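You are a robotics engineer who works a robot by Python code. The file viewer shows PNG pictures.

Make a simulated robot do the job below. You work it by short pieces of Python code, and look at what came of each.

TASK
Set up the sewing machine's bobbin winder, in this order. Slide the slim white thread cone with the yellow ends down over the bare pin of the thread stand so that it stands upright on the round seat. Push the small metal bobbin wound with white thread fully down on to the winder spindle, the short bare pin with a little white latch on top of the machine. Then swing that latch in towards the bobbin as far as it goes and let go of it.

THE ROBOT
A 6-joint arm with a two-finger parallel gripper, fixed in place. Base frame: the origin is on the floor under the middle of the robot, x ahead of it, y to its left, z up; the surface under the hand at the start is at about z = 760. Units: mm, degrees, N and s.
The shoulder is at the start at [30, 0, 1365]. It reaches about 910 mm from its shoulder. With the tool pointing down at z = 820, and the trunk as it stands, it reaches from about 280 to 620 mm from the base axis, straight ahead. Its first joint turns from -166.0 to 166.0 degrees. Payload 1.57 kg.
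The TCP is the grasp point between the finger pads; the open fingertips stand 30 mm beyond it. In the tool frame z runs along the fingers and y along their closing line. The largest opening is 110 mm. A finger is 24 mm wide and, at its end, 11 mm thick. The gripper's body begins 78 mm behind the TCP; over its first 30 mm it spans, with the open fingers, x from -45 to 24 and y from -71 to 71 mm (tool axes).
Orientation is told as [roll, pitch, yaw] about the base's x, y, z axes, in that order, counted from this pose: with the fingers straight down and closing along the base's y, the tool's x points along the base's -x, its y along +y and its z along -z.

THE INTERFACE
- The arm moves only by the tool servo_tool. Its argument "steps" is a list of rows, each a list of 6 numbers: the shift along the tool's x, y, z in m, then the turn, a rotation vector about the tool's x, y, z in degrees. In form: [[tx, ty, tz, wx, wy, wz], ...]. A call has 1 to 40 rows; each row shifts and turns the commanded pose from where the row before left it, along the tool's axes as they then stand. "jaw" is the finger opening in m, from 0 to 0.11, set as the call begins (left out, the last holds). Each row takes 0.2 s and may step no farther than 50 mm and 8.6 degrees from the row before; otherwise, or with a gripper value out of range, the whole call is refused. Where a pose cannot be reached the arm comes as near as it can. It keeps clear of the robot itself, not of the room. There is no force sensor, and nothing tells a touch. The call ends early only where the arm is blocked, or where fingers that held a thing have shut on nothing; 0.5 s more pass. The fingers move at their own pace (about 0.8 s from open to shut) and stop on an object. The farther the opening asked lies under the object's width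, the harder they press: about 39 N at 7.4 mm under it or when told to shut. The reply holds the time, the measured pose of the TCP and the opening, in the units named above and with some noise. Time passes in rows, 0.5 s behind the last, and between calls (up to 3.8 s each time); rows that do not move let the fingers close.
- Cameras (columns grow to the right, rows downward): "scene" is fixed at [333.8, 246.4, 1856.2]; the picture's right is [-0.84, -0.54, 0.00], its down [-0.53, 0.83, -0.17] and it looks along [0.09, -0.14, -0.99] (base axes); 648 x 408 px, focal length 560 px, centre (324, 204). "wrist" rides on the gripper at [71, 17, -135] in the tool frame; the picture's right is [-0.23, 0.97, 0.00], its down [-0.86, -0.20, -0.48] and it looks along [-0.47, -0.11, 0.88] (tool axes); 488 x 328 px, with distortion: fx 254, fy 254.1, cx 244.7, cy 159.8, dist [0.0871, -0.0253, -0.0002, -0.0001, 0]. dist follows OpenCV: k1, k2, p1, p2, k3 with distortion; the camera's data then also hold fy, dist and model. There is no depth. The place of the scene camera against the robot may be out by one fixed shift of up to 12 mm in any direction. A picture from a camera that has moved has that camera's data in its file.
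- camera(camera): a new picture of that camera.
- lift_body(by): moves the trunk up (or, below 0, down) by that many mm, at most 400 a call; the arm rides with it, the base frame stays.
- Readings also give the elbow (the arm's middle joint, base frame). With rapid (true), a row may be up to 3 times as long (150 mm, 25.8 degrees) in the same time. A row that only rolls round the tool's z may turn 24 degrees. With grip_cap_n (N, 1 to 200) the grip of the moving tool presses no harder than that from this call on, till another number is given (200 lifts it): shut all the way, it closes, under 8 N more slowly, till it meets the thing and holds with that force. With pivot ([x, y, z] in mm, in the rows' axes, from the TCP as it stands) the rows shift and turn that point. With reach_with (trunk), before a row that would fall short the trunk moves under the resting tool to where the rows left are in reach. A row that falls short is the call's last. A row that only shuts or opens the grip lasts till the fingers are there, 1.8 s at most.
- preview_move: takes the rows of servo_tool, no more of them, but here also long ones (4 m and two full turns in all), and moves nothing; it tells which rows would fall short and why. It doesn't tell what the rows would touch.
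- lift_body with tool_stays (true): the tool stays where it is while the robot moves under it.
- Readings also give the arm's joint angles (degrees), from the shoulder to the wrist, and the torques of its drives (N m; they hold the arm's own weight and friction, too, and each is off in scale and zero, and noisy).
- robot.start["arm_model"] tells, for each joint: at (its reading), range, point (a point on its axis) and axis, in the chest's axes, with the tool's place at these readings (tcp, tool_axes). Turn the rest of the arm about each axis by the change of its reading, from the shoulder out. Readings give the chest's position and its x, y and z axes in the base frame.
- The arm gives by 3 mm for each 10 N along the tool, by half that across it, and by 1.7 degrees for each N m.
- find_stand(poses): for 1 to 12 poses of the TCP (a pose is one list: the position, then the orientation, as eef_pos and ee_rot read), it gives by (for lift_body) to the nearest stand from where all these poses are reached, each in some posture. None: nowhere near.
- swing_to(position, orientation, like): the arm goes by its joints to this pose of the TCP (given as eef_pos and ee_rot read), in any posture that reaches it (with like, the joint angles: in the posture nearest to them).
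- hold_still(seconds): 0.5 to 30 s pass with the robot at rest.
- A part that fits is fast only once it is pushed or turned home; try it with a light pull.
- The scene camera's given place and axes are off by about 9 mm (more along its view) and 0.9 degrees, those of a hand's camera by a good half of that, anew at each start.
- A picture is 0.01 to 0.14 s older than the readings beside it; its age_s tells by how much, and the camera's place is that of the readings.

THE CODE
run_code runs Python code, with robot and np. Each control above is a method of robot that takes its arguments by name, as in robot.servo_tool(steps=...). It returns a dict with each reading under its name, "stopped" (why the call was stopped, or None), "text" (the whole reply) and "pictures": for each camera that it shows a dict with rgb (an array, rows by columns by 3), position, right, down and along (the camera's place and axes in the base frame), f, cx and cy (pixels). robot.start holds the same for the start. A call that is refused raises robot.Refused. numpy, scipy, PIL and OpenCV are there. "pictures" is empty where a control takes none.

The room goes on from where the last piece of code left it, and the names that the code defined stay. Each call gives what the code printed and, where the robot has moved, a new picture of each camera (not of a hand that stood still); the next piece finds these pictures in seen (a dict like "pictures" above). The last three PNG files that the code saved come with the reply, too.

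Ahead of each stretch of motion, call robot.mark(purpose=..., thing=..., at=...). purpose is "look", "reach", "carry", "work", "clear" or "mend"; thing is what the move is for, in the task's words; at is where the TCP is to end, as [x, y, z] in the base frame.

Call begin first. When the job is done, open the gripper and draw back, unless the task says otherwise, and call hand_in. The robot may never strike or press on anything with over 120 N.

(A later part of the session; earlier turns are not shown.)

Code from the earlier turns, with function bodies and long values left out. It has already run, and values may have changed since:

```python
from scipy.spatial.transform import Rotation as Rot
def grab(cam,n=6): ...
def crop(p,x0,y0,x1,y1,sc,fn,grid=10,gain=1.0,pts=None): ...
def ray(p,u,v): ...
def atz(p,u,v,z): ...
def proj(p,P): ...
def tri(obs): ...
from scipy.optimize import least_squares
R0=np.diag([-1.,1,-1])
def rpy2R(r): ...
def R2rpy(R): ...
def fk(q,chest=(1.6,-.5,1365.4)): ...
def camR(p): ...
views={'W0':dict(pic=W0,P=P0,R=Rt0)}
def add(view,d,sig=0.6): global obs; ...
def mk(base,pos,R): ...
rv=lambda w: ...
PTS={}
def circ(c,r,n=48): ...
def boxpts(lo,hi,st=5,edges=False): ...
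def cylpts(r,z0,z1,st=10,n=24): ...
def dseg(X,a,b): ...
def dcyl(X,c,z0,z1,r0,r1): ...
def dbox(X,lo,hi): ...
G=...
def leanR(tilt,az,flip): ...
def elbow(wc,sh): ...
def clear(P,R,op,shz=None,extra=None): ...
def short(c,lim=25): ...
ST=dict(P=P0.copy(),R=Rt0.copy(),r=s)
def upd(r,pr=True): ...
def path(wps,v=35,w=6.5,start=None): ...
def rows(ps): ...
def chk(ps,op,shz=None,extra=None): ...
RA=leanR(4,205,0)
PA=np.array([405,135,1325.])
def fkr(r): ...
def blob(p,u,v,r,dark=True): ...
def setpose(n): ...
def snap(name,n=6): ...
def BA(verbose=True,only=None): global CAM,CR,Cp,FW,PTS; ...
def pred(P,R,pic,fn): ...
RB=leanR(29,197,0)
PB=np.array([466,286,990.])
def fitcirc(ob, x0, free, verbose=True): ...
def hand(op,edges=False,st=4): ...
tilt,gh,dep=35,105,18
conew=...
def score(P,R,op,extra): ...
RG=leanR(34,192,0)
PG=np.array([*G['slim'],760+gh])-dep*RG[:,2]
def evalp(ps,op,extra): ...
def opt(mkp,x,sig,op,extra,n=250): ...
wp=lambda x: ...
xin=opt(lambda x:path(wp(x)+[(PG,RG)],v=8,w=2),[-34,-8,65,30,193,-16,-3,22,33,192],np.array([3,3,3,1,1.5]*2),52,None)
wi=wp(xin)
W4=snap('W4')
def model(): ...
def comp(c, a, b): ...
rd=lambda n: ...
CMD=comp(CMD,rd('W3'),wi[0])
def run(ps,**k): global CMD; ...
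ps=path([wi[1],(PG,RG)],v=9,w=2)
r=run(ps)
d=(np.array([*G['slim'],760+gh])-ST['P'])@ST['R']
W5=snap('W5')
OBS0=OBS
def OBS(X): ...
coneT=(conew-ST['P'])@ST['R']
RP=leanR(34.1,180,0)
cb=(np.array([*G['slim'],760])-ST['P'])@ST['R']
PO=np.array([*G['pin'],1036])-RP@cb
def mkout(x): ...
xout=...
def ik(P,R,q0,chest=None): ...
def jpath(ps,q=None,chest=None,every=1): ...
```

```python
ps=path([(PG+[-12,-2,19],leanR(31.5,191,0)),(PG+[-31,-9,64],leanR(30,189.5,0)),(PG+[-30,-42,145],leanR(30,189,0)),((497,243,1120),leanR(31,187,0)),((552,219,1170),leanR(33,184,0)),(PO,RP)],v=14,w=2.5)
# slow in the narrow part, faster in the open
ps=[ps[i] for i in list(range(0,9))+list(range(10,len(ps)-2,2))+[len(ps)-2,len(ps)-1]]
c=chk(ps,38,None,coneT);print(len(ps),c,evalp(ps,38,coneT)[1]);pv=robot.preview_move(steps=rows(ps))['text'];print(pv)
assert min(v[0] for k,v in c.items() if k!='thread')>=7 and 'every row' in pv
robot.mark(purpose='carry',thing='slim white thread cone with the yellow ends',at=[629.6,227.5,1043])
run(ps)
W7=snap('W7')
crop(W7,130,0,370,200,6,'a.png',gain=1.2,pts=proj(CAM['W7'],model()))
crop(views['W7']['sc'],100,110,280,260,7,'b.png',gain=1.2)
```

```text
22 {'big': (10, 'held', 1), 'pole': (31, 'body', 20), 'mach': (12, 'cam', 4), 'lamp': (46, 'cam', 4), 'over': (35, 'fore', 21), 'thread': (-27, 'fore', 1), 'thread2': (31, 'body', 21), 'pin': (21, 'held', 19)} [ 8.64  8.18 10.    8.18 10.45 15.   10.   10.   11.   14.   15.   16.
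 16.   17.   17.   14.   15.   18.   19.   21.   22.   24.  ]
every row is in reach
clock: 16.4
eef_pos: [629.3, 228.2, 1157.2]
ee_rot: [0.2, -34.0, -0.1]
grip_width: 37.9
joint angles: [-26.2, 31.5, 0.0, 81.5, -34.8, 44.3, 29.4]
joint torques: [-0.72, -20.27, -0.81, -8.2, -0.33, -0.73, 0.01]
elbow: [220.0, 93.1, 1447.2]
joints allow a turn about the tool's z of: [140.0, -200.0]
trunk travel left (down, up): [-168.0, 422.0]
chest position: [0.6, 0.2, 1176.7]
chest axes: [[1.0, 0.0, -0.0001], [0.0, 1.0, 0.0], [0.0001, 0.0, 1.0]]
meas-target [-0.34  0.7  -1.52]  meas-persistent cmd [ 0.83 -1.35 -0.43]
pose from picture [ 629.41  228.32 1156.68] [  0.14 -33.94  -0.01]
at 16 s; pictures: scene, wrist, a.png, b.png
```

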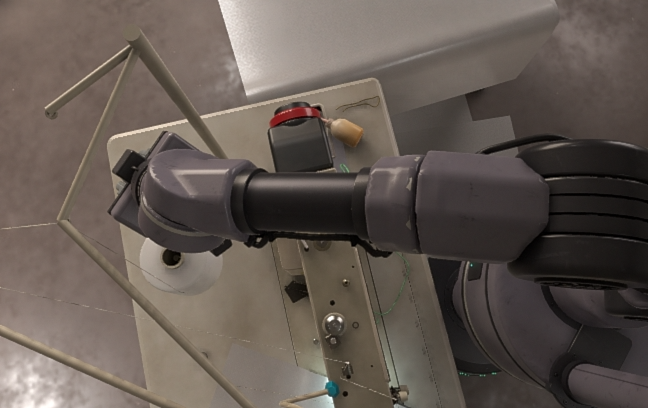

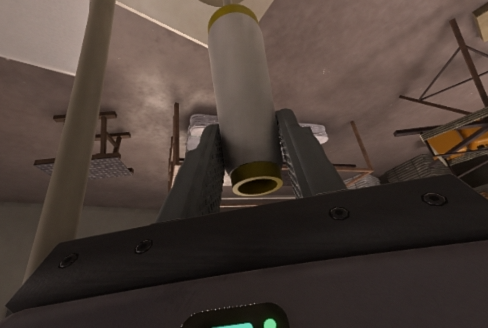

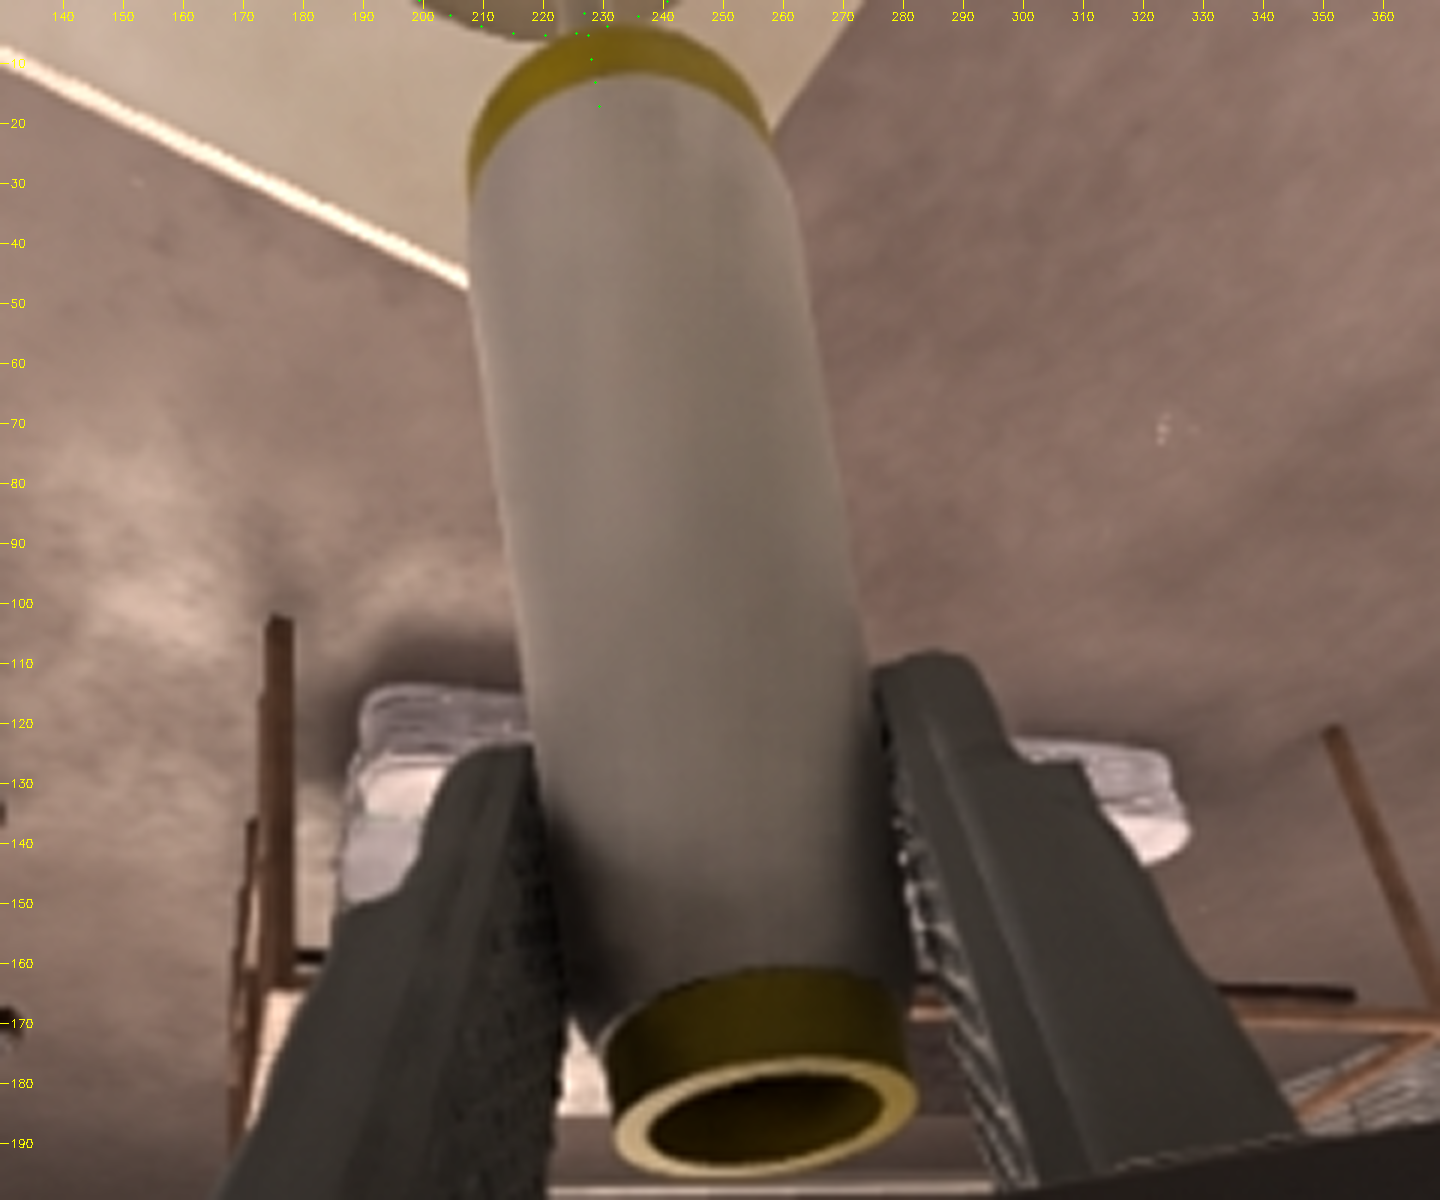

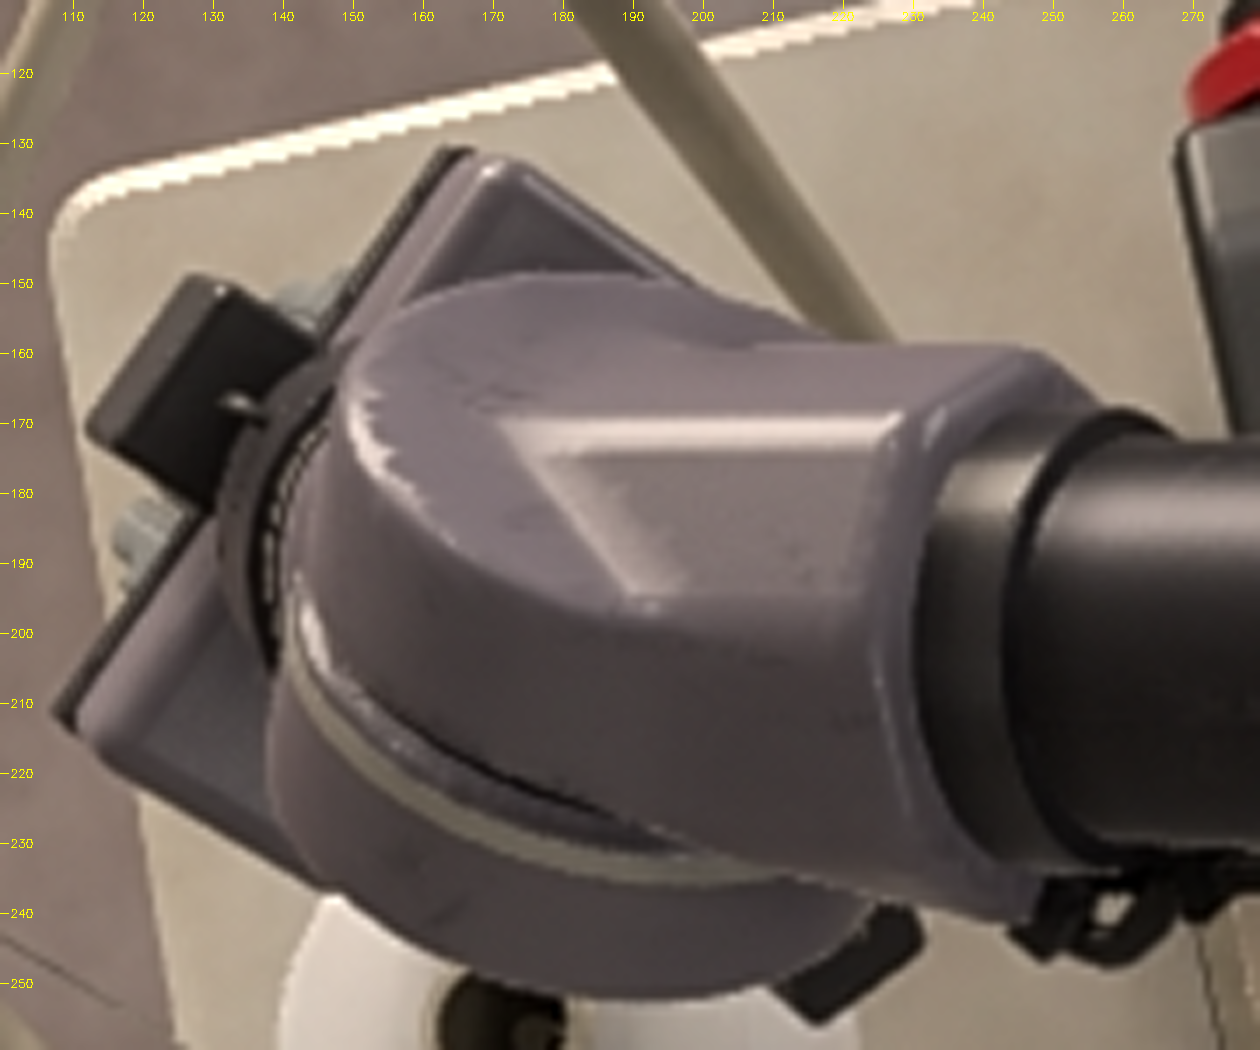

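```python
base=CAM['W7']['P']+CAM['W7']['R']@cb;print('base by grasp',base)
x=fitcirc([('W7',207.3,28),('W7',210,17),('W7',219,7.5),('W7',233,3.6),('W7',246,7),('W7',255,16),('W7',258.3,24)],[*base,21.0],[0,1])
dxy=np.r_[np.array(G['pin'])-(x[:2]+base[:2])/2,0];print(dxy)
ps=path([(ST['P']+dxy+[0,0,-10],RP),(ST['P']+dxy+[0,0,-28],RP)],v=7)
ps=ps[:-1]+path([(ST['P']+dxy+[0,0,-98],RP)],v=14,start=ps[-2])[1:]
print([p[0].round(1) for p in ps]);print(chk(ps,38))
run(ps)
W8=snap('W8')
crop(W8,130,0,370,200,6,'a.png',gain=1.2,pts=proj(CAM['W8'],model()))
```

```text
base by grasp [ 637.73  229.07 1034.21]
[ 639.86  228.87 1034.21   21.  ] [-0.19  0.19  0.24 -0.09 -0.27 -0.13  0.67]
[-0.5  -0.97  0.  ]
[array([ 629.3,  228.2, 1157.2]), array([ 629.1,  227.8, 1154.1]), array([ 628.8,  227.3, 1148.6]), array([ 628.8,  227.2, 1143. ]), array([ 628.8,  227.2, 1137.4]), array([ 628.8,  227.2, 1131.7]), array([ 628.8,  227.2, 1125.1]), array([ 628.8,  227.2, 1113. ]), array([ 628.8,  227.2, 1100.9]), array([ 628.8,  227.2, 1088.8]), array([ 628.8,  227.2, 1076.7]), array([ 628.8,  227.2, 1064.6]), array([ 628.8,  227.2, 1059.2])]
{'big': (23, 'fing', 12), 'pole': (32, 'body', 1), 'mach': (147, 'fing', 12), 'lamp': (243, 'cam', 12), 'over': (35, 'fore', 0), 'thread': (86, 'body', 4), 'thread2': (30, 'body', 0), 'pin': (17, 'fing', 12)}
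clock: 19.2
eef_pos: [628.4, 226.8, 1058.7]
ee_rot: [-0.4, -34.2, 0.2]
grip_width: 37.9
joint angles: [-26.3, 38.0, 0.0, 89.3, -43.1, 29.8, 47.2]
joint torques: [-0.39, -21.31, -0.8, -7.38, -0.29, -0.67, -0.01]
elbow: [244.2, 106.0, 1422.1]
joints allow a turn about the tool's z of: [120.0, -220.0]
trunk travel left (down, up): [-168.0, 422.0]
chest position: [0.4, 0.2, 1176.7]
chest axes: [[1.0, 0.0, 0.0], [0.0, 1.0, 0.0], [0.0, 0.0, 1.0]]
meas-target [-0.4  -0.43 -0.5 ]  meas-persistent cmd [ 0.2  -1.54 -0.94]
pose from picture [ 627.38  226.62 1059.16] [ -0.48 -34.25   0.28]
at 19 s; pictures: scene, wrist, a.png
```

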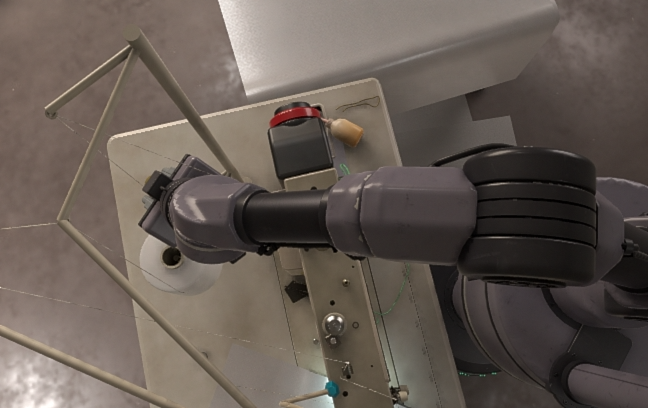

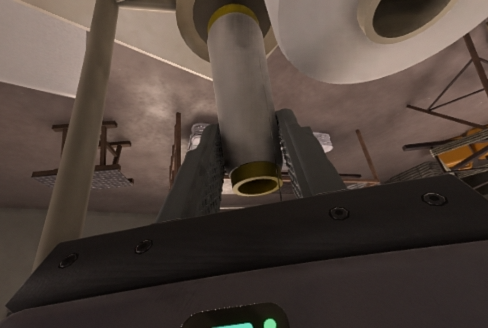

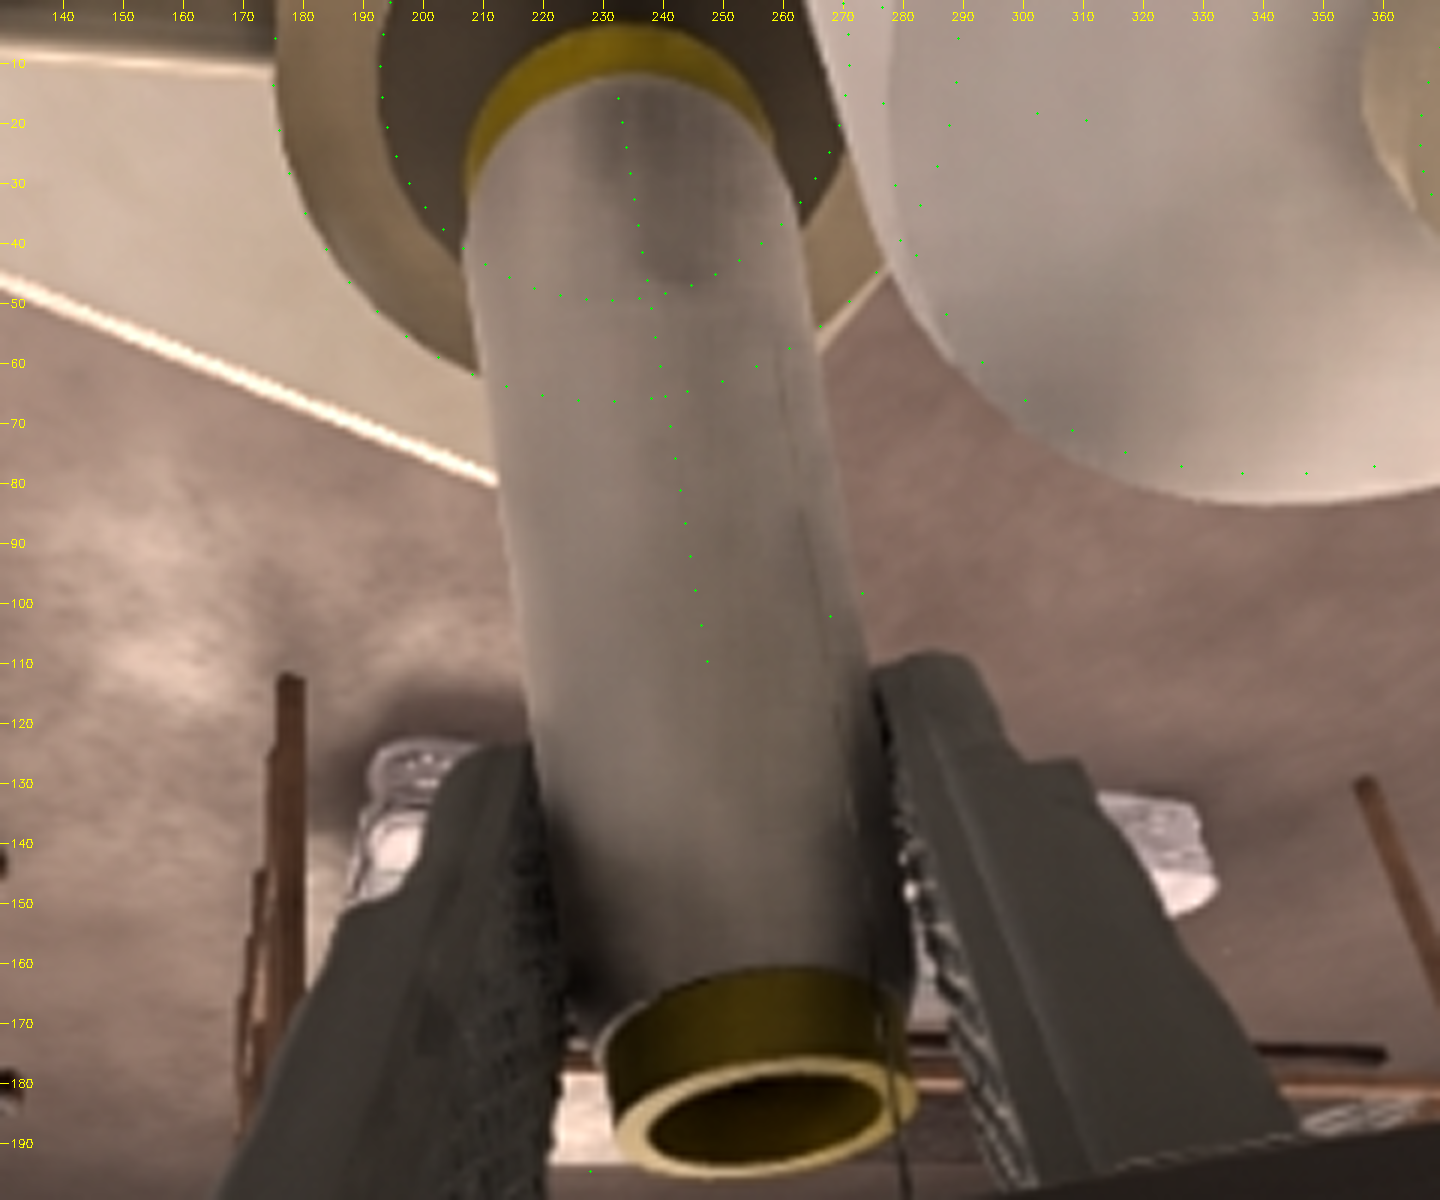

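```python
BA(only=['slimtop','bob','seat','pintop'])
S=CAM['S']
x=fitcirc([('W8',194,0.5),('W8',192.4,12),('W8',194,24),('W8',199,35),('W8',206,42.7),('W8',263.5,36.5),('W8',270.3,25),('S',162.3,205),('S',183.5,184.3),('S',202.8,203.5),('S',169,189.8),('S',197.3,190),('W1',248.3,153),('W1',262.5,140.8),('W1',275.8,152),('W1',258,164.2),('W0',316.3,102.5),('W0',337,84),('W0',329,117.2),('W2',270,193),('W2',252,204)],[*G['pin'],920,33.5],[0,1,2,3])
print('base now',CAM['W8']['P']+CAM['W8']['R']@cb)
xb=fitcirc([('W8',277.5,20),('W8',281,45),('W8',300,71),('W8',320,80.8),('W8',343,83.7),('W8',369,80.5),('S',139.3,259),('S',176,222.2),('S',206.8,255),('W0',370.3,75),('W0',393,99.5),('W0',419,26.8)],[*G['big'],1031,49.5],[0,1,2,3])
G['bigz']=xb[2]
for op in (38,46,50): print(op,short(clear(np.array([629,227,1041.]),RP,op,1176)))
```

```text
cost 19.8 scene [  5.49  -4.83 -10.69   0.85  -0.49   0.69] wrist [-4.56 -5.3   3.1  -0.37  0.09 -0.09] +- [0.6  0.52 0.8  0.19 0.14 0.15] [-1.07 -0.07]
bob [494.7 447.9 769.4] +- [2.7 2.5 4.2] []
pintop [ 639.1  228.3 1019.8] +- [2.2 1.  3.6] []
seat [639.  228.5 918.9] +- [2.2 1.1 4.1] []
slimtop [519.1 331.9 898.7] +- [1.6 0.6 1.2] []
tool res [-0.4  -0.25  0.47 -0.77  0.18 -0.3   0.64  0.91  0.93 -0.11 -2.04  0.75
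  1.97 -0.18]
W0 fit-reading [-1.23  0.37  0.53] fit-pic [ 1.27 -0.7  -0.4 ] [-0.13  0.04 -0.05]
W1 fit-reading [-0.12  0.12  0.37] fit-pic [-0.16  0.17  0.03] [-0.15 -4.11 24.87]
W2 fit-reading [0.22 0.53 0.16] fit-pic [-0.07  0.42 -0.13] [-0.03 -4.02 24.83]
W3 fit-reading [-0.11 -0.11 -0.61] fit-pic [ 0.49 -0.17  0.06] [  0.11 -28.88  17.34]
W4 fit-reading [-0.35 -0.07 -0.41] fit-pic [-0.06 -0.17  0.53] [ -0.14 -28.44  11.93]
W5 fit-reading [-0.02  0.41 -0.49] fit-pic [ 0.04 -0.68  0.47] [ -0.04 -34.    11.79]
W6 fit-reading [-0.81  0.3  -0.73] fit-pic [ 0.81 -0.3   0.73] [ -0.06 -34.16  11.81]
W7 fit-reading [ 0.05  0.06 -0.26] fit-pic [-0.05 -0.06  0.26] [  0.17 -33.97  -0.05]
W8 fit-reading [-0.51 -0.09  0.23] fit-pic [ 0.51  0.09 -0.23] [ -0.44 -34.22   0.24]
[638.73 228.52 921.35  34.2 ] [-0.17 -0.2  -0.07  0.23  0.21  0.14  0.09 -0.22 -0.1   0.08  0.08 -0.04
 -0.22  0.2  -0.16 -0.22  0.27 -0.45  0.1   0.52 -0.41]
base now [636.82 226.43 936.23]
[ 570.66  300.33 1033.59   49.11] [-0.34  0.56 -0.21 -0.19  0.25  0.26  0.06  0.26 -0.15 -0.32  0.16  0.11]
38 {'big': (12, 'fing'), 'pin': (14, 'fing')}
46 {'big': (10, 'fing'), 'pin': (18, 'fing')}
50 {'big': (9, 'fing'), 'pin': (20, 'fing')}
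at 19 s; pictures: none, as the robot has not moved
```

```python
Pt=ST['P']+[0.3,1.0,-16]
ps=[(ST['P'],ST['R'])]+[(ST['P']+(Pt-ST['P'])*f,ST['R']) for f in (0.35,0.68,0.88,1)]
run(ps)
W9=snap('W9')
crop(W9,130,0,370,200,6,'a.png',gain=1.2,pts=proj(CAM['W9'],model()))
print('base now',CAM['W9']['P']+CAM['W9']['R']@cb)
```

```text
clock: 20.3
eef_pos: [628.7, 228.3, 1043.4]
ee_rot: [-0.4, -34.2, 0.2]
grip_width: 37.9
joint angles: [-26.4, 39.6, 0.0, 89.6, -45.2, 28.1, 50.6]
joint torques: [-1.23, -20.61, -0.76, -6.92, -0.26, -0.63, 0.02]
elbow: [253.1, 110.4, 1418.6]
joints allow a turn about the tool's z of: [120.0, -220.0]
trunk travel left (down, up): [-168.0, 422.0]
chest position: [0.4, 0.1, 1176.7]
chest axes: [[1.0, 0.0, 0.0], [0.0, 1.0, 0.0001], [0.0, -0.0001, 1.0]]
meas-target [0.  0.5 0.7]  meas-persistent cmd [ 0.19 -1.09 -0.24]
pose from picture [ 627.29  230.16 1042.32] [ -0.32 -34.17   0.22]
base now [636.83 229.09 920.16]
at 20 s; pictures: scene, wrist, a.png
```

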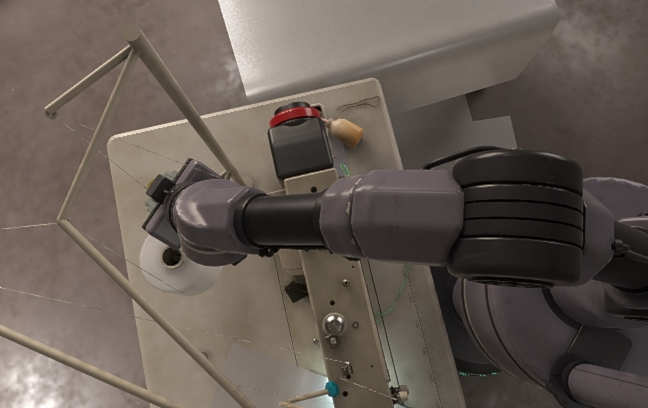

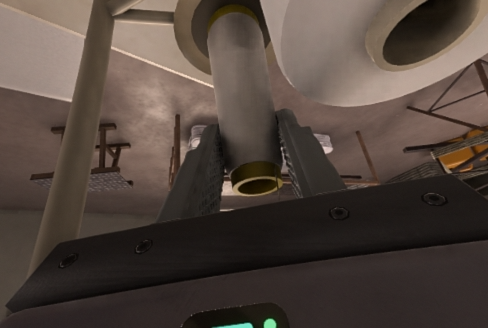

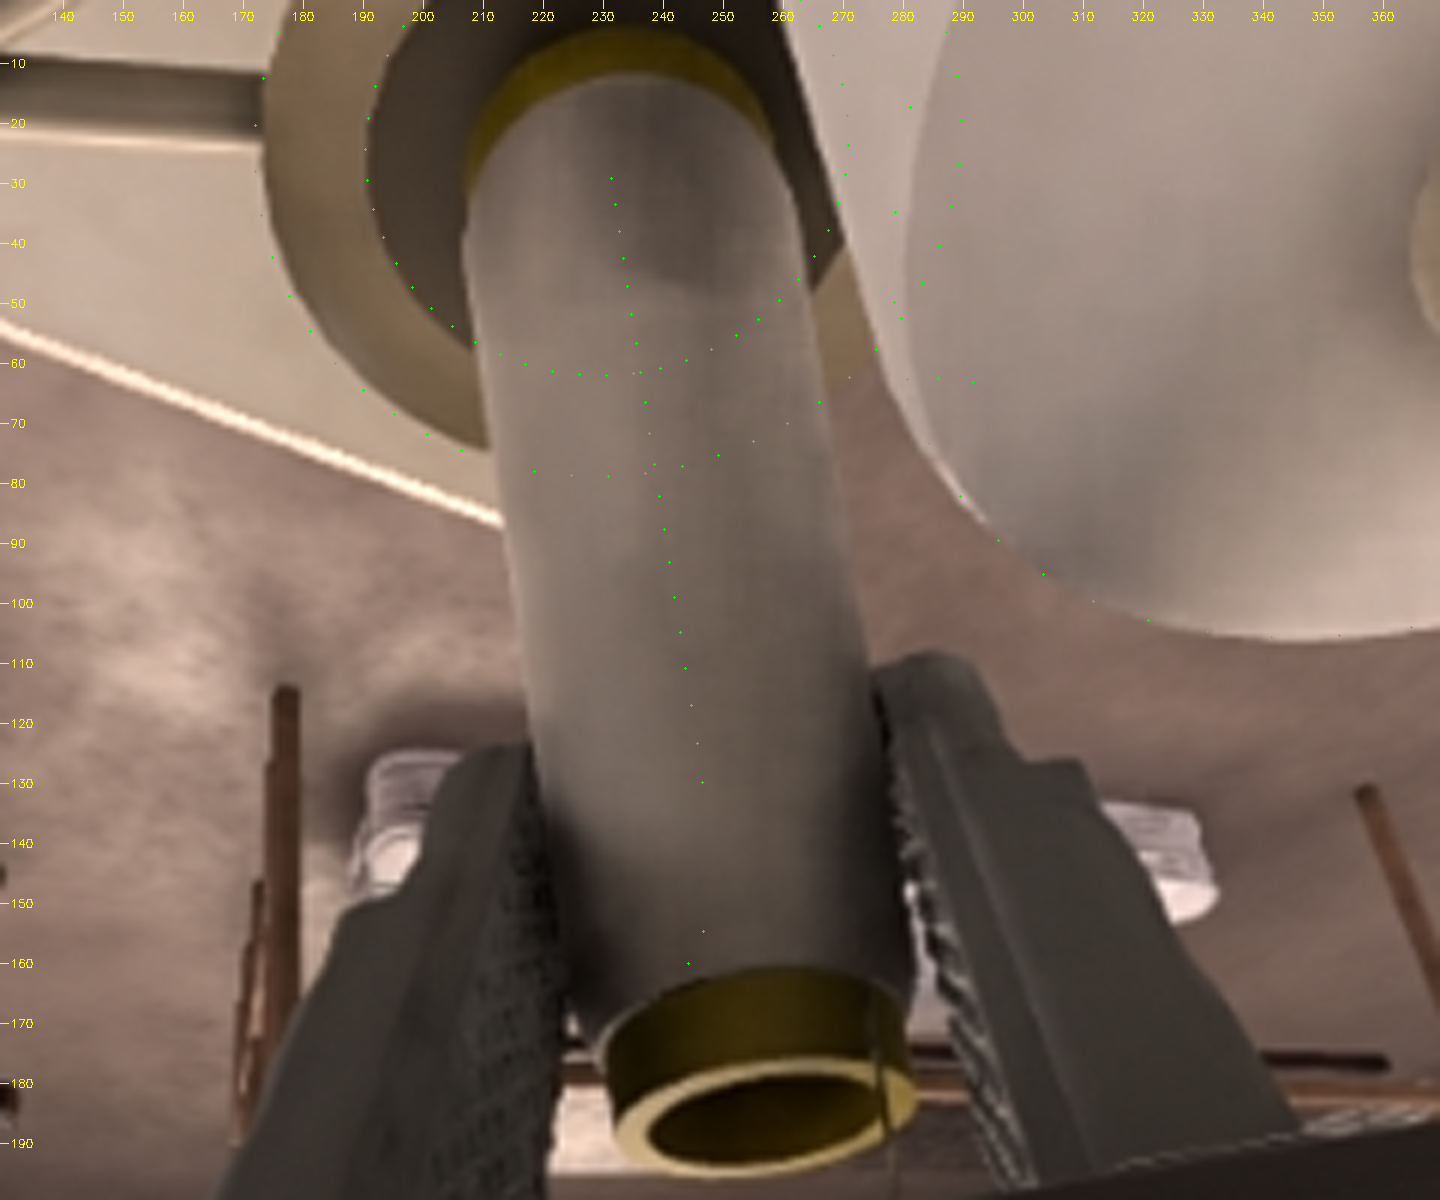

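```python
robot.mark(purpose='clear',thing='slim white thread cone with the yellow ends',at=[585,226,1085])
upd(robot.servo_tool(steps=[[0]*6],jaw=0.050))
W10=snap('W10')
crop(W10,130,0,370,200,6,'a.png',gain=1.2)
OBS1=OBS
def OBS(X):
    d=OBS1(X);d['slim']=dcyl(X,G['pin'],920,1060,23,17);return d
RBo=leanR(0,250,0);BOB=PTS['bob'].copy()
wA=[(ST['P']+[-22,0,22],RP),((575,226,1090),leanR(33,182,0)),((505,250,1092),leanR(26,197,0)),((472,345,1050),leanR(13,225,0)),((*BOB[:2],935),RBo)]
ps=path(wA,v=30,w=6);print(len(ps),chk(ps,50));print(robot.preview_move(steps=rows(ps))['text']);q=jpath(ps,every=2)
jpath([(np.array([*BOB[:2],z]),RBo) for z in (860,791)],q,chest=[0.4,0.2,1102]);print(clear(np.array([*BOB[:2],791]),RBo,36,1102))
```

```text
clock: 21.1
eef_pos: [628.7, 228.6, 1043.4]
ee_rot: [-0.4, -34.2, 0.3]
grip_width: 49.5
joint angles: [-26.5, 39.6, 0.0, 89.6, -45.3, 28.2, 50.6]
joint torques: [-0.47, -21.42, -0.68, -7.24, -0.24, -0.5, 0.0]
elbow: [248.0, 111.1, 1415.5]
joints allow a turn about the tool's z of: [120.0, -220.0]
trunk travel left (down, up): [-168.0, 422.0]
chest position: [0.4, 0.2, 1176.7]
chest axes: [[1.0, 0.0, 0.0], [0.0, 1.0, 0.0], [0.0, 0.0, 1.0]]
pose from picture [ 627.29  230.46 1042.25] [ -0.43 -34.17   0.29]
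18 {'big': (8, 'fing', 0), 'pole': (34, 'body', 0), 'mach': (115, 'fing', 6), 'lamp': (103, 'fing', 13), 'over': (31, 'fore', 12), 'thread': (-1, 'wrist', 14), 'thread2': (26, 'fing', 11), 'pin': (21, 'fing', 0), 'slim': (6, 'fing', 0)}
every row is in reach
[ 629.  229. 1043.] [-26.  40.   0.  90. -45.  28.  51.] 0.0
[ 596.  228. 1076.] [-28.  33.   0.  96. -44.  29.  50.] 0.0
[ 545.  231. 1091.] [-29.  25.   0. 104. -36.  28.  39.] 0.0
[ 503.  253. 1092.] [-31.  22.   0. 107. -20.  31.  14.] 0.0
[ 484.  285. 1082.] [-33.  25.   0. 103. -12.  37.  -4.] 0.0
[ 474.  324. 1062.] [-36.  31.   0.  95. -10.  45. -17.] 0.0
[ 473.  362. 1037.] [-38.  39.   0.  85. -11.  53. -27.] 0.0
[478. 400. 998.] [-41.  50.   0.  71. -15.  63. -36.] 0.0
[491. 439. 948.] [-43.  65.   0.  49. -21.  77. -46.] 0.0
[495. 448. 935.] [-44.  71.   0.  40. -23.  82. -50.] 0.0
[495. 448. 860.] [-44.  71.   0.  40. -23.  82. -50.] 0.0
[495. 448. 791.] [-44.  78.   0.  38. -21.  76. -47.] 0.0
{'big': (61, 'body'), 'pole': (249, 'fore'), 'mach': (55, 'fore'), 'lamp': (70, 'fore'), 'over': (200, 'upper'), 'thread': (-39, 'fore'), 'thread2': (64, 'fore'), 'pin': (101, 'body'), 'slim': (180, 'body')}
at 21 s; pictures: scene, wrist, a.png
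```

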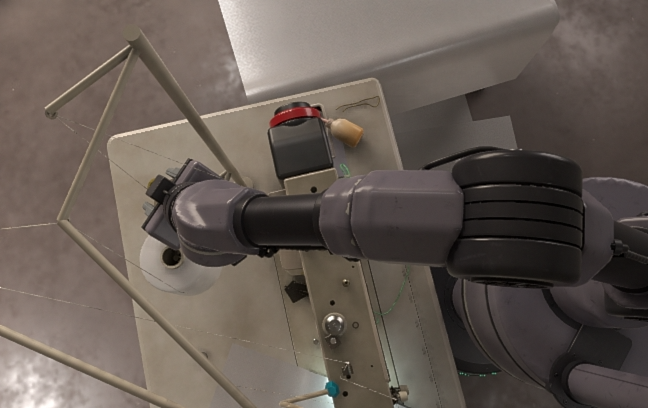

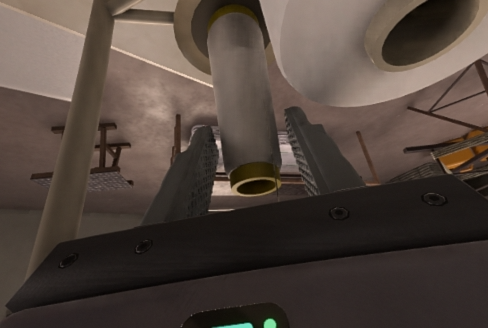

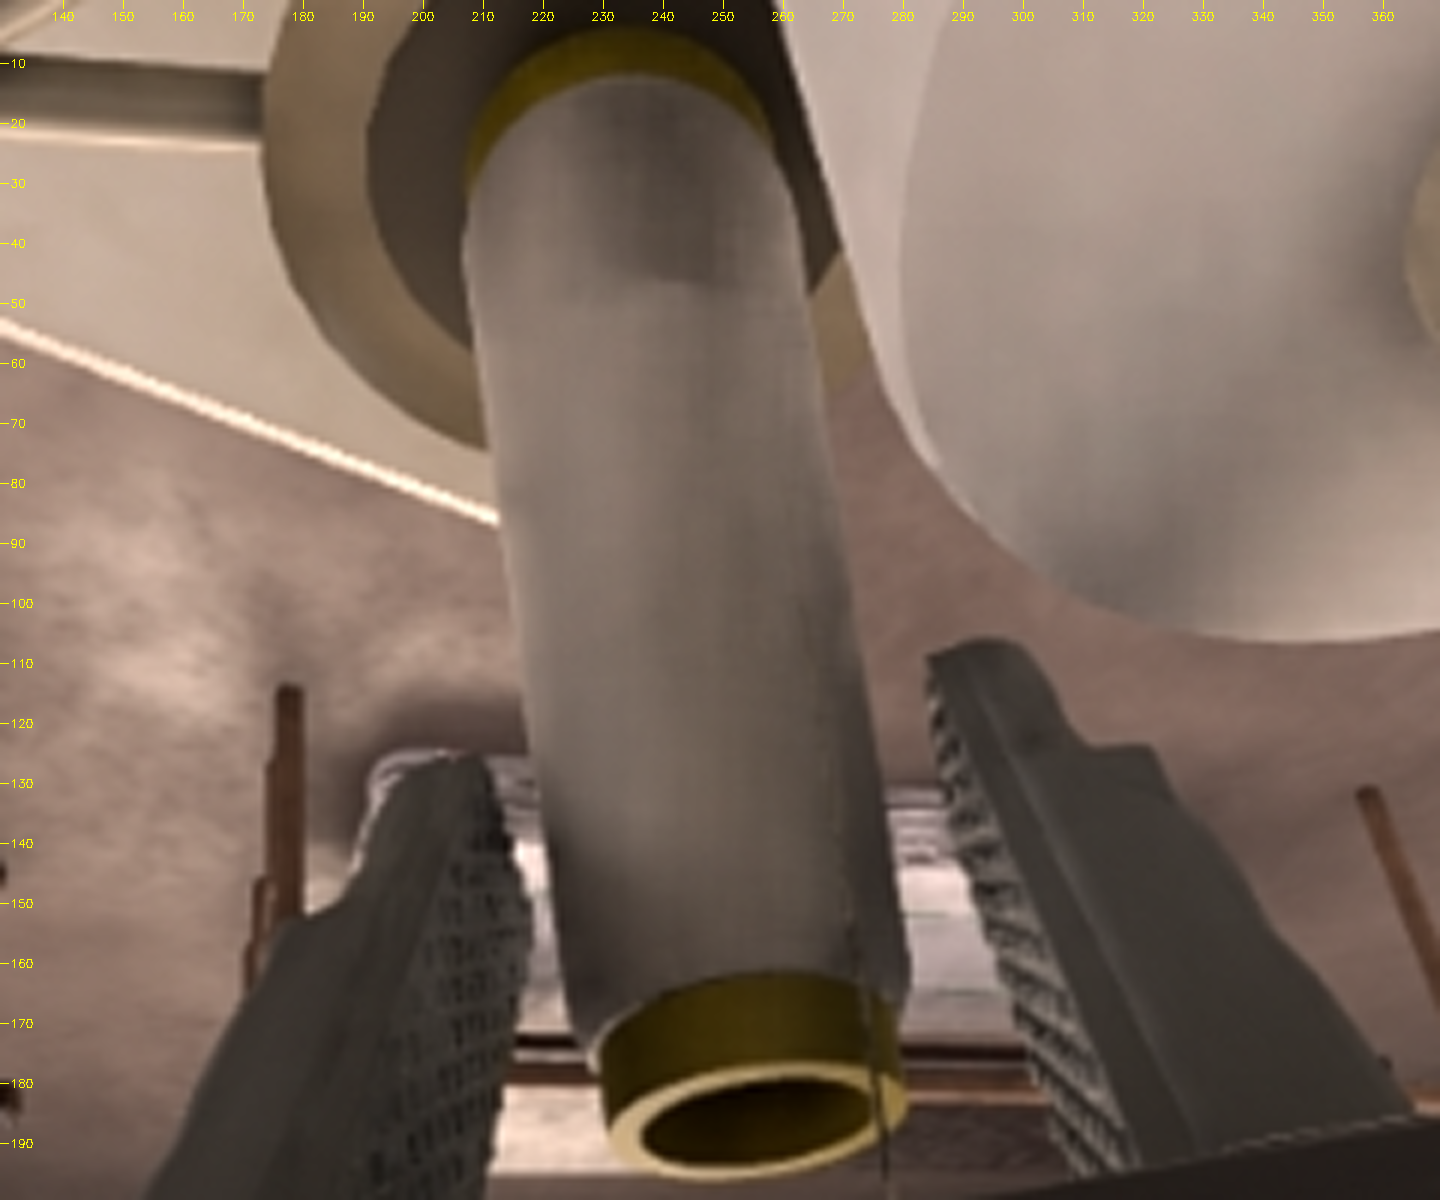

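```python
ps=path([(ST['P']+[-20,-0.3,20],RP),((580,227,1086),RP)],v=22,w=6);print(chk(ps,50))
r=run(ps);assert r['stopped'] is None
W11=snap('W11')
RBo=leanR(0,255,0)
robot.mark(purpose='reach',thing='small metal bobbin wound with white thread',at=[494.7,447.9,791.5])
ps=path([((505,250,1090),leanR(26,197,0)),((472,345,1045),leanR(13,226,0)),((*BOB[:2],935),RBo)],v=32,w=7);c=chk(ps,50);print(c)
assert min(v[0] for k,v in c.items() if k!='thread')>15
r=run(ps,jaw=0.036);assert r['stopped'] is None
W12=snap('W12')
crop(W12,170,10,320,130,8,'a.png',gain=1.1,pts=proj(CAM['W12'],circ(BOB,11.5,16)))
crop(views['W12']['sc'],100,140,260,300,7,'b.png',gain=1.2,pts=proj(S,np.vstack([circ([*G['pin'],1060],11.5,16),circ([*G['pin'],921],21.5,16)])))
```

```text
{'big': (6, 'fing', 2), 'pole': (34, 'body', 0), 'mach': (134, 'fing', 2), 'lamp': (233, 'cam', 0), 'over': (79, 'fore', 4), 'thread': (72, 'body', 4), 'thread2': (37, 'body', 3), 'pin': (21, 'fing', 0), 'slim': (6, 'fing', 0)}
clock: 22.3
eef_pos: [579.3, 225.2, 1085.7]
ee_rot: [0.2, -34.3, 0.0]
grip_width: 49.5
joint angles: [-28.7, 29.3, 0.0, 99.5, -46.3, 29.3, 52.9]
joint torques: [-0.31, -18.28, -0.72, -7.4, -0.22, -0.45, -0.01]
elbow: [205.3, 95.4, 1456.4]
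joints allow a turn about the tool's z of: [120.0, -220.0]
trunk travel left (down, up): [-168.0, 422.0]
chest position: [0.2, 0.2, 1176.7]
chest axes: [[1.0, 0.0, 0.0002], [0.0, 1.0, 0.0], [-0.0002, 0.0, 1.0]]
meas-target [-0.7 -1.8 -0.3]  meas-persistent cmd [-0.49 -2.37 -0.51]
pose from picture [ 577.43  227.24 1084.58] [  0.09 -34.27   0.02]
{'big': (10, 'fing', 7), 'pole': (46, 'fing', 0), 'mach': (113, 'fing', 3), 'lamp': (101, 'fing', 10), 'over': (34, 'fore', 9), 'thread': (-2, 'wrist', 10), 'thread2': (25, 'fing', 8), 'pin': (60, 'fing', 0), 'slim': (24, 'fing', 0)}
Traceback (most recent call last):
  File "code31", line 8, in <module>
    assert min(v[0] for k,v in c.items() if k!='thread')>15
           ^^^^^^^^^^^^^^^^^^^^^^^^^^^^^^^^^^^^^^^^^^^^^^^^
AssertionError
at 22 s; pictures: scene, wrist
```

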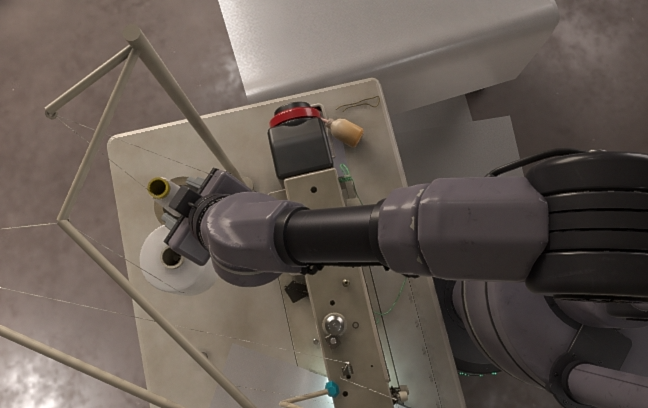

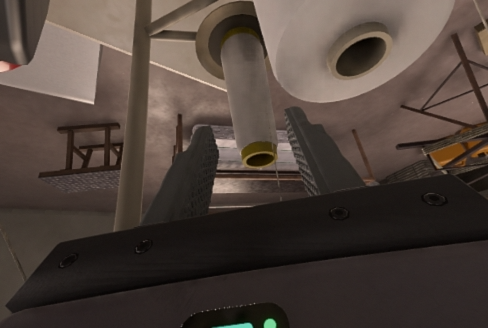

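```python
ps=path([((494,248,1091),leanR(26,197,0)),((462,345,1047),leanR(13,226,0)),((*BOB[:2],935),RBo)],v=32,w=7);c=chk(ps,44);print(c)
assert min(v[0] for k,v in c.items() if k!='thread')>15
r=run(ps,jaw=0.036);assert r['stopped'] is None
W12=snap('W12')
crop(W12,170,10,320,130,8,'a.png',gain=1.1,pts=proj(CAM['W12'],circ(BOB,11.5,16)))
crop(views['W12']['sc'],100,140,260,300,7,'b.png',gain=1.2,pts=proj(S,np.vstack([circ([*G['pin'],1060],11.5,16),circ([*G['pin'],921],21.5,16)])))
```

```text
{'big': (20, 'fing', 7), 'pole': (48, 'fing', 0), 'mach': (109, 'fing', 3), 'lamp': (96, 'fing', 10), 'over': (33, 'fore', 9), 'thread': (0, 'cam', 11), 'thread2': (35, 'body', 9), 'pin': (59, 'fing', 0), 'slim': (22, 'fing', 0)}
clock: 25.7
eef_pos: [495.7, 448.7, 934.9]
ee_rot: [0.3, 0.2, 75.2]
grip_width: 36.1
joint angles: [-43.9, 71.5, 0.0, 38.2, -24.1, 83.8, -55.5]
joint torques: [-0.24, -26.55, -0.89, -7.3, 0.04, -0.07, 0.02]
elbow: [269.8, 233.6, 1250.3]
joints allow a turn about the tool's z of: [220.0, -110.0]
trunk travel left (down, up): [-168.0, 422.0]
chest position: [0.3, 0.1, 1176.7]
chest axes: [[1.0, 0.0, 0.0001], [0.0, 1.0, 0.0001], [-0.0001, -0.0001, 1.0]]
meas-target [ 1.04  0.79 -0.1 ]  meas-persistent cmd [ 0.92 -1.68 -0.96]
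pose from picture [496.14 448.56 933.61] [ 0.17  0.28 75.33]
at 26 s; pictures: scene, wrist, a.png, b.png
```

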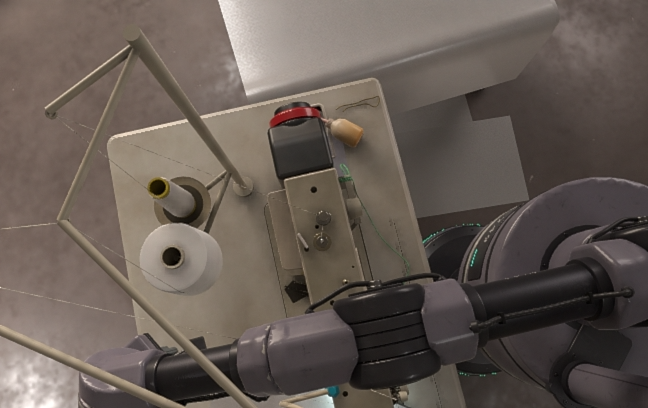

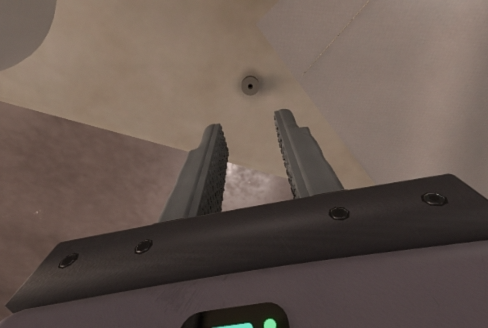

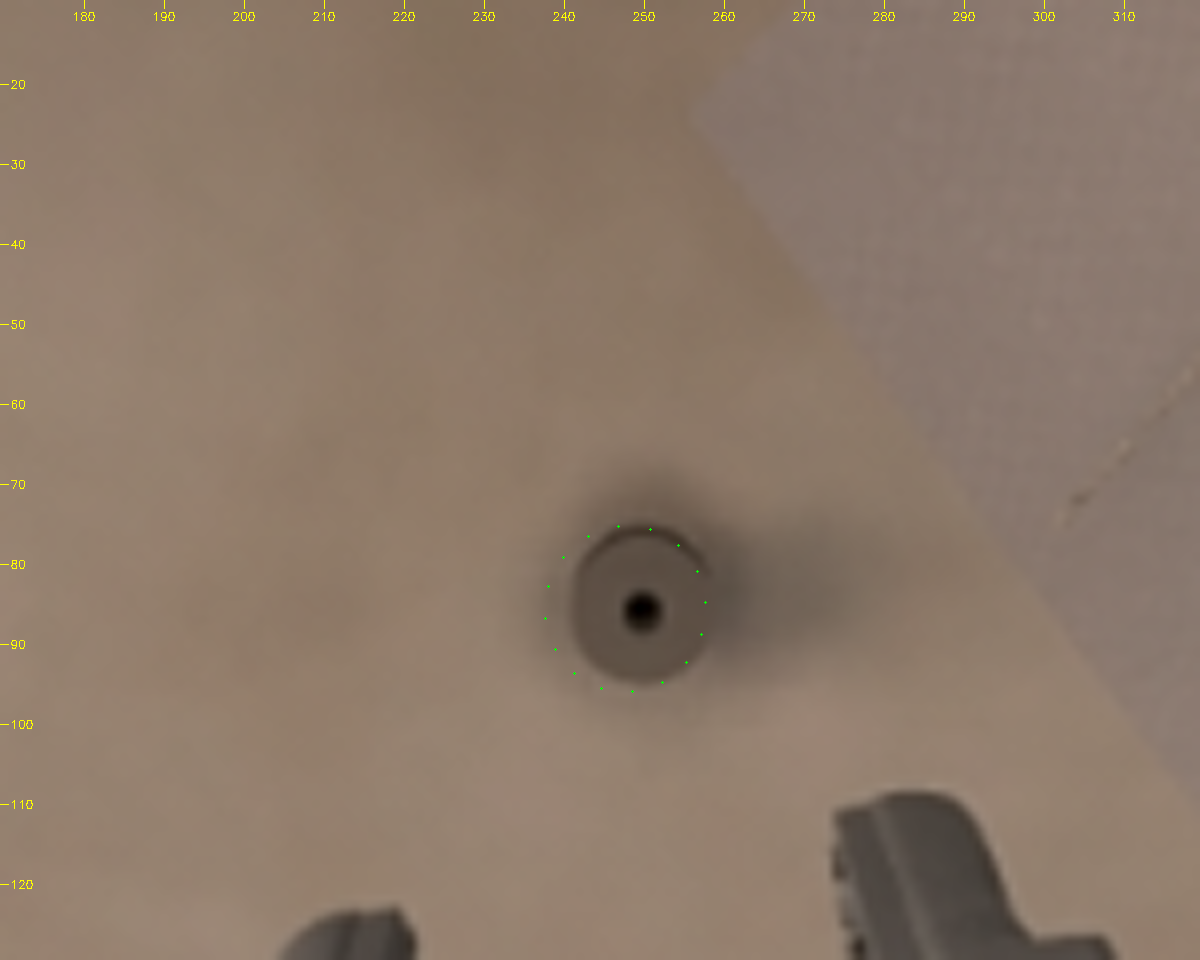

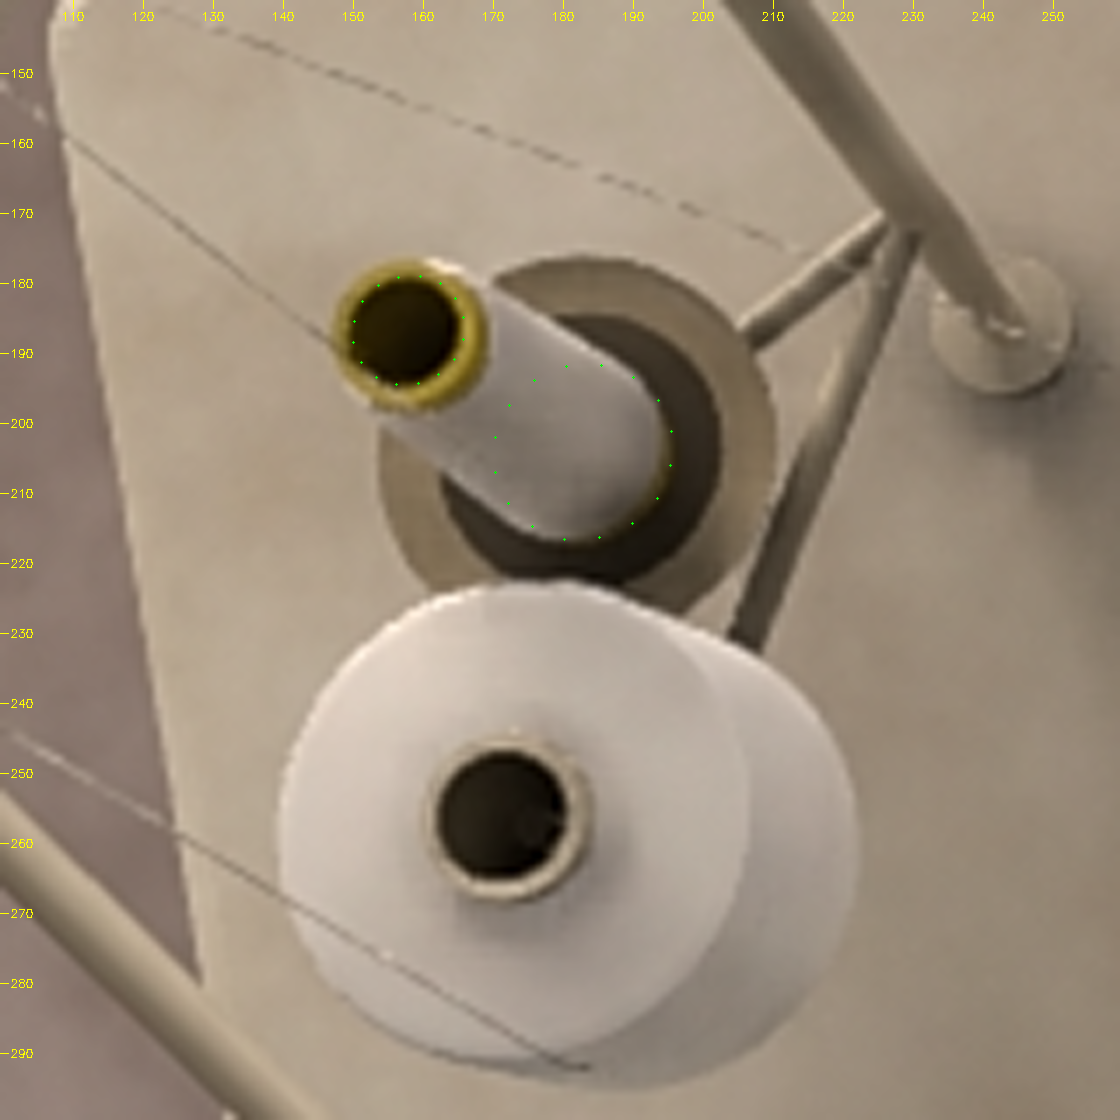

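```python
old={k:views.pop(k) for k in ['W6','W7','W8','W9','W10','W11']}
add('W12',{'bob':blob(W12,249.8,85.8,4),'cloth':(255.3,23.5,1.5)})
upd(robot.lift_body(by=-80));CMD=(CMD[0]-[0,0,80],CMD[1])
W13=snap('W13',8)
u=proj(CAM['W13'],atz(CAM['W12'],249.8,85.8,770))[0]
add('W13',{'bob':blob(W13,*u,5.5)})
BA(only=['bob','cloth','sptop','hole'])
crop(W13,200,60,310,150,12,'a.png',gain=1.6,pts=proj(CAM['W13'],circ(PTS['bob'],10.5,16)))
crop(W4,325,0,370,35,20,'b.png',gain=1.0)
```

```text
clock: 27.2
eef_pos: [495.6, 448.6, 855.2]
ee_rot: [0.2, 0.1, 75.1]
grip_width: 36.1
joint angles: [-43.9, 71.2, 0.0, 38.6, -23.9, 83.4, -55.3]
joint torques: [-0.39, -26.22, -0.63, -7.82, -0.04, -0.09, 0.01]
elbow: [271.5, 231.6, 1169.9]
trunk travel left (down, up): [-88.0, 502.0]
chest position: [0.3, 0.1, 1094.9]
chest axes: [[1.0, 0.0, 0.0], [0.0, 1.0, 0.0001], [0.0, -0.0001, 1.0]]
pose from picture [495.69 447.45 853.84] [ 0.05  0.12 75.17]
cost 21.7 scene [  6.7   -5.45 -10.78   0.75  -0.39   0.63] wrist [-4.89 -5.59  2.58 -0.19  0.15 -0.11] +- [0.53 0.45 0.74 0.15 0.13 0.14] [-1.05 -0.15]
bob [492.5 447.1 771.2] +- [0.8 0.9 2. ] []
cloth [459.  396.3 761.4] +- [1.2 1.4 4.5] []
hole [456.  100.7 979.4] +- [0.9 0.5 1.8] []
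sptop [401.3 163.8 995.9] +- [0.8 0.7 2.8] []
tool res [-0.18 -0.33  0.62 -0.72 -0.   -0.16  0.47  1.1   1.12 -0.15 -2.05  0.82
  1.85 -0.25]
W0 fit-reading [-1.21  0.28  0.46] fit-pic [ 1.29 -0.78 -0.47] [-0.15  0.03 -0.05]
W1 fit-reading [0.1  0.19 0.37] fit-pic [0.06 0.25 0.02] [-0.16 -4.14 24.88]
W2 fit-reading [-0.    0.57  0.27] fit-pic [-0.28  0.47 -0.03] [-0.   -4.03 24.84]
W3 fit-reading [-0.36  0.09 -0.59] fit-pic [0.24 0.02 0.08] [  0.14 -28.87  17.33]
W4 fit-reading [-0.67  0.01 -0.44] fit-pic [-0.38 -0.09  0.49] [ -0.13 -28.42  11.94]
W5 fit-reading [-0.03  0.57 -0.48] fit-pic [ 0.02 -0.52  0.47] [ -0.04 -34.    11.79]
W12 fit-reading [ 0.45 -0.97 -0.79] fit-pic [ 0.01 -0.83  0.5 ] [ 0.21  0.28 75.26]
W13 fit-reading [ 0.37 -0.25 -0.55] fit-pic [0.28 0.9  0.8 ] [ 0.12  0.1  75.13]
at 27 s; pictures: scene, wrist, a.png, b.png
```

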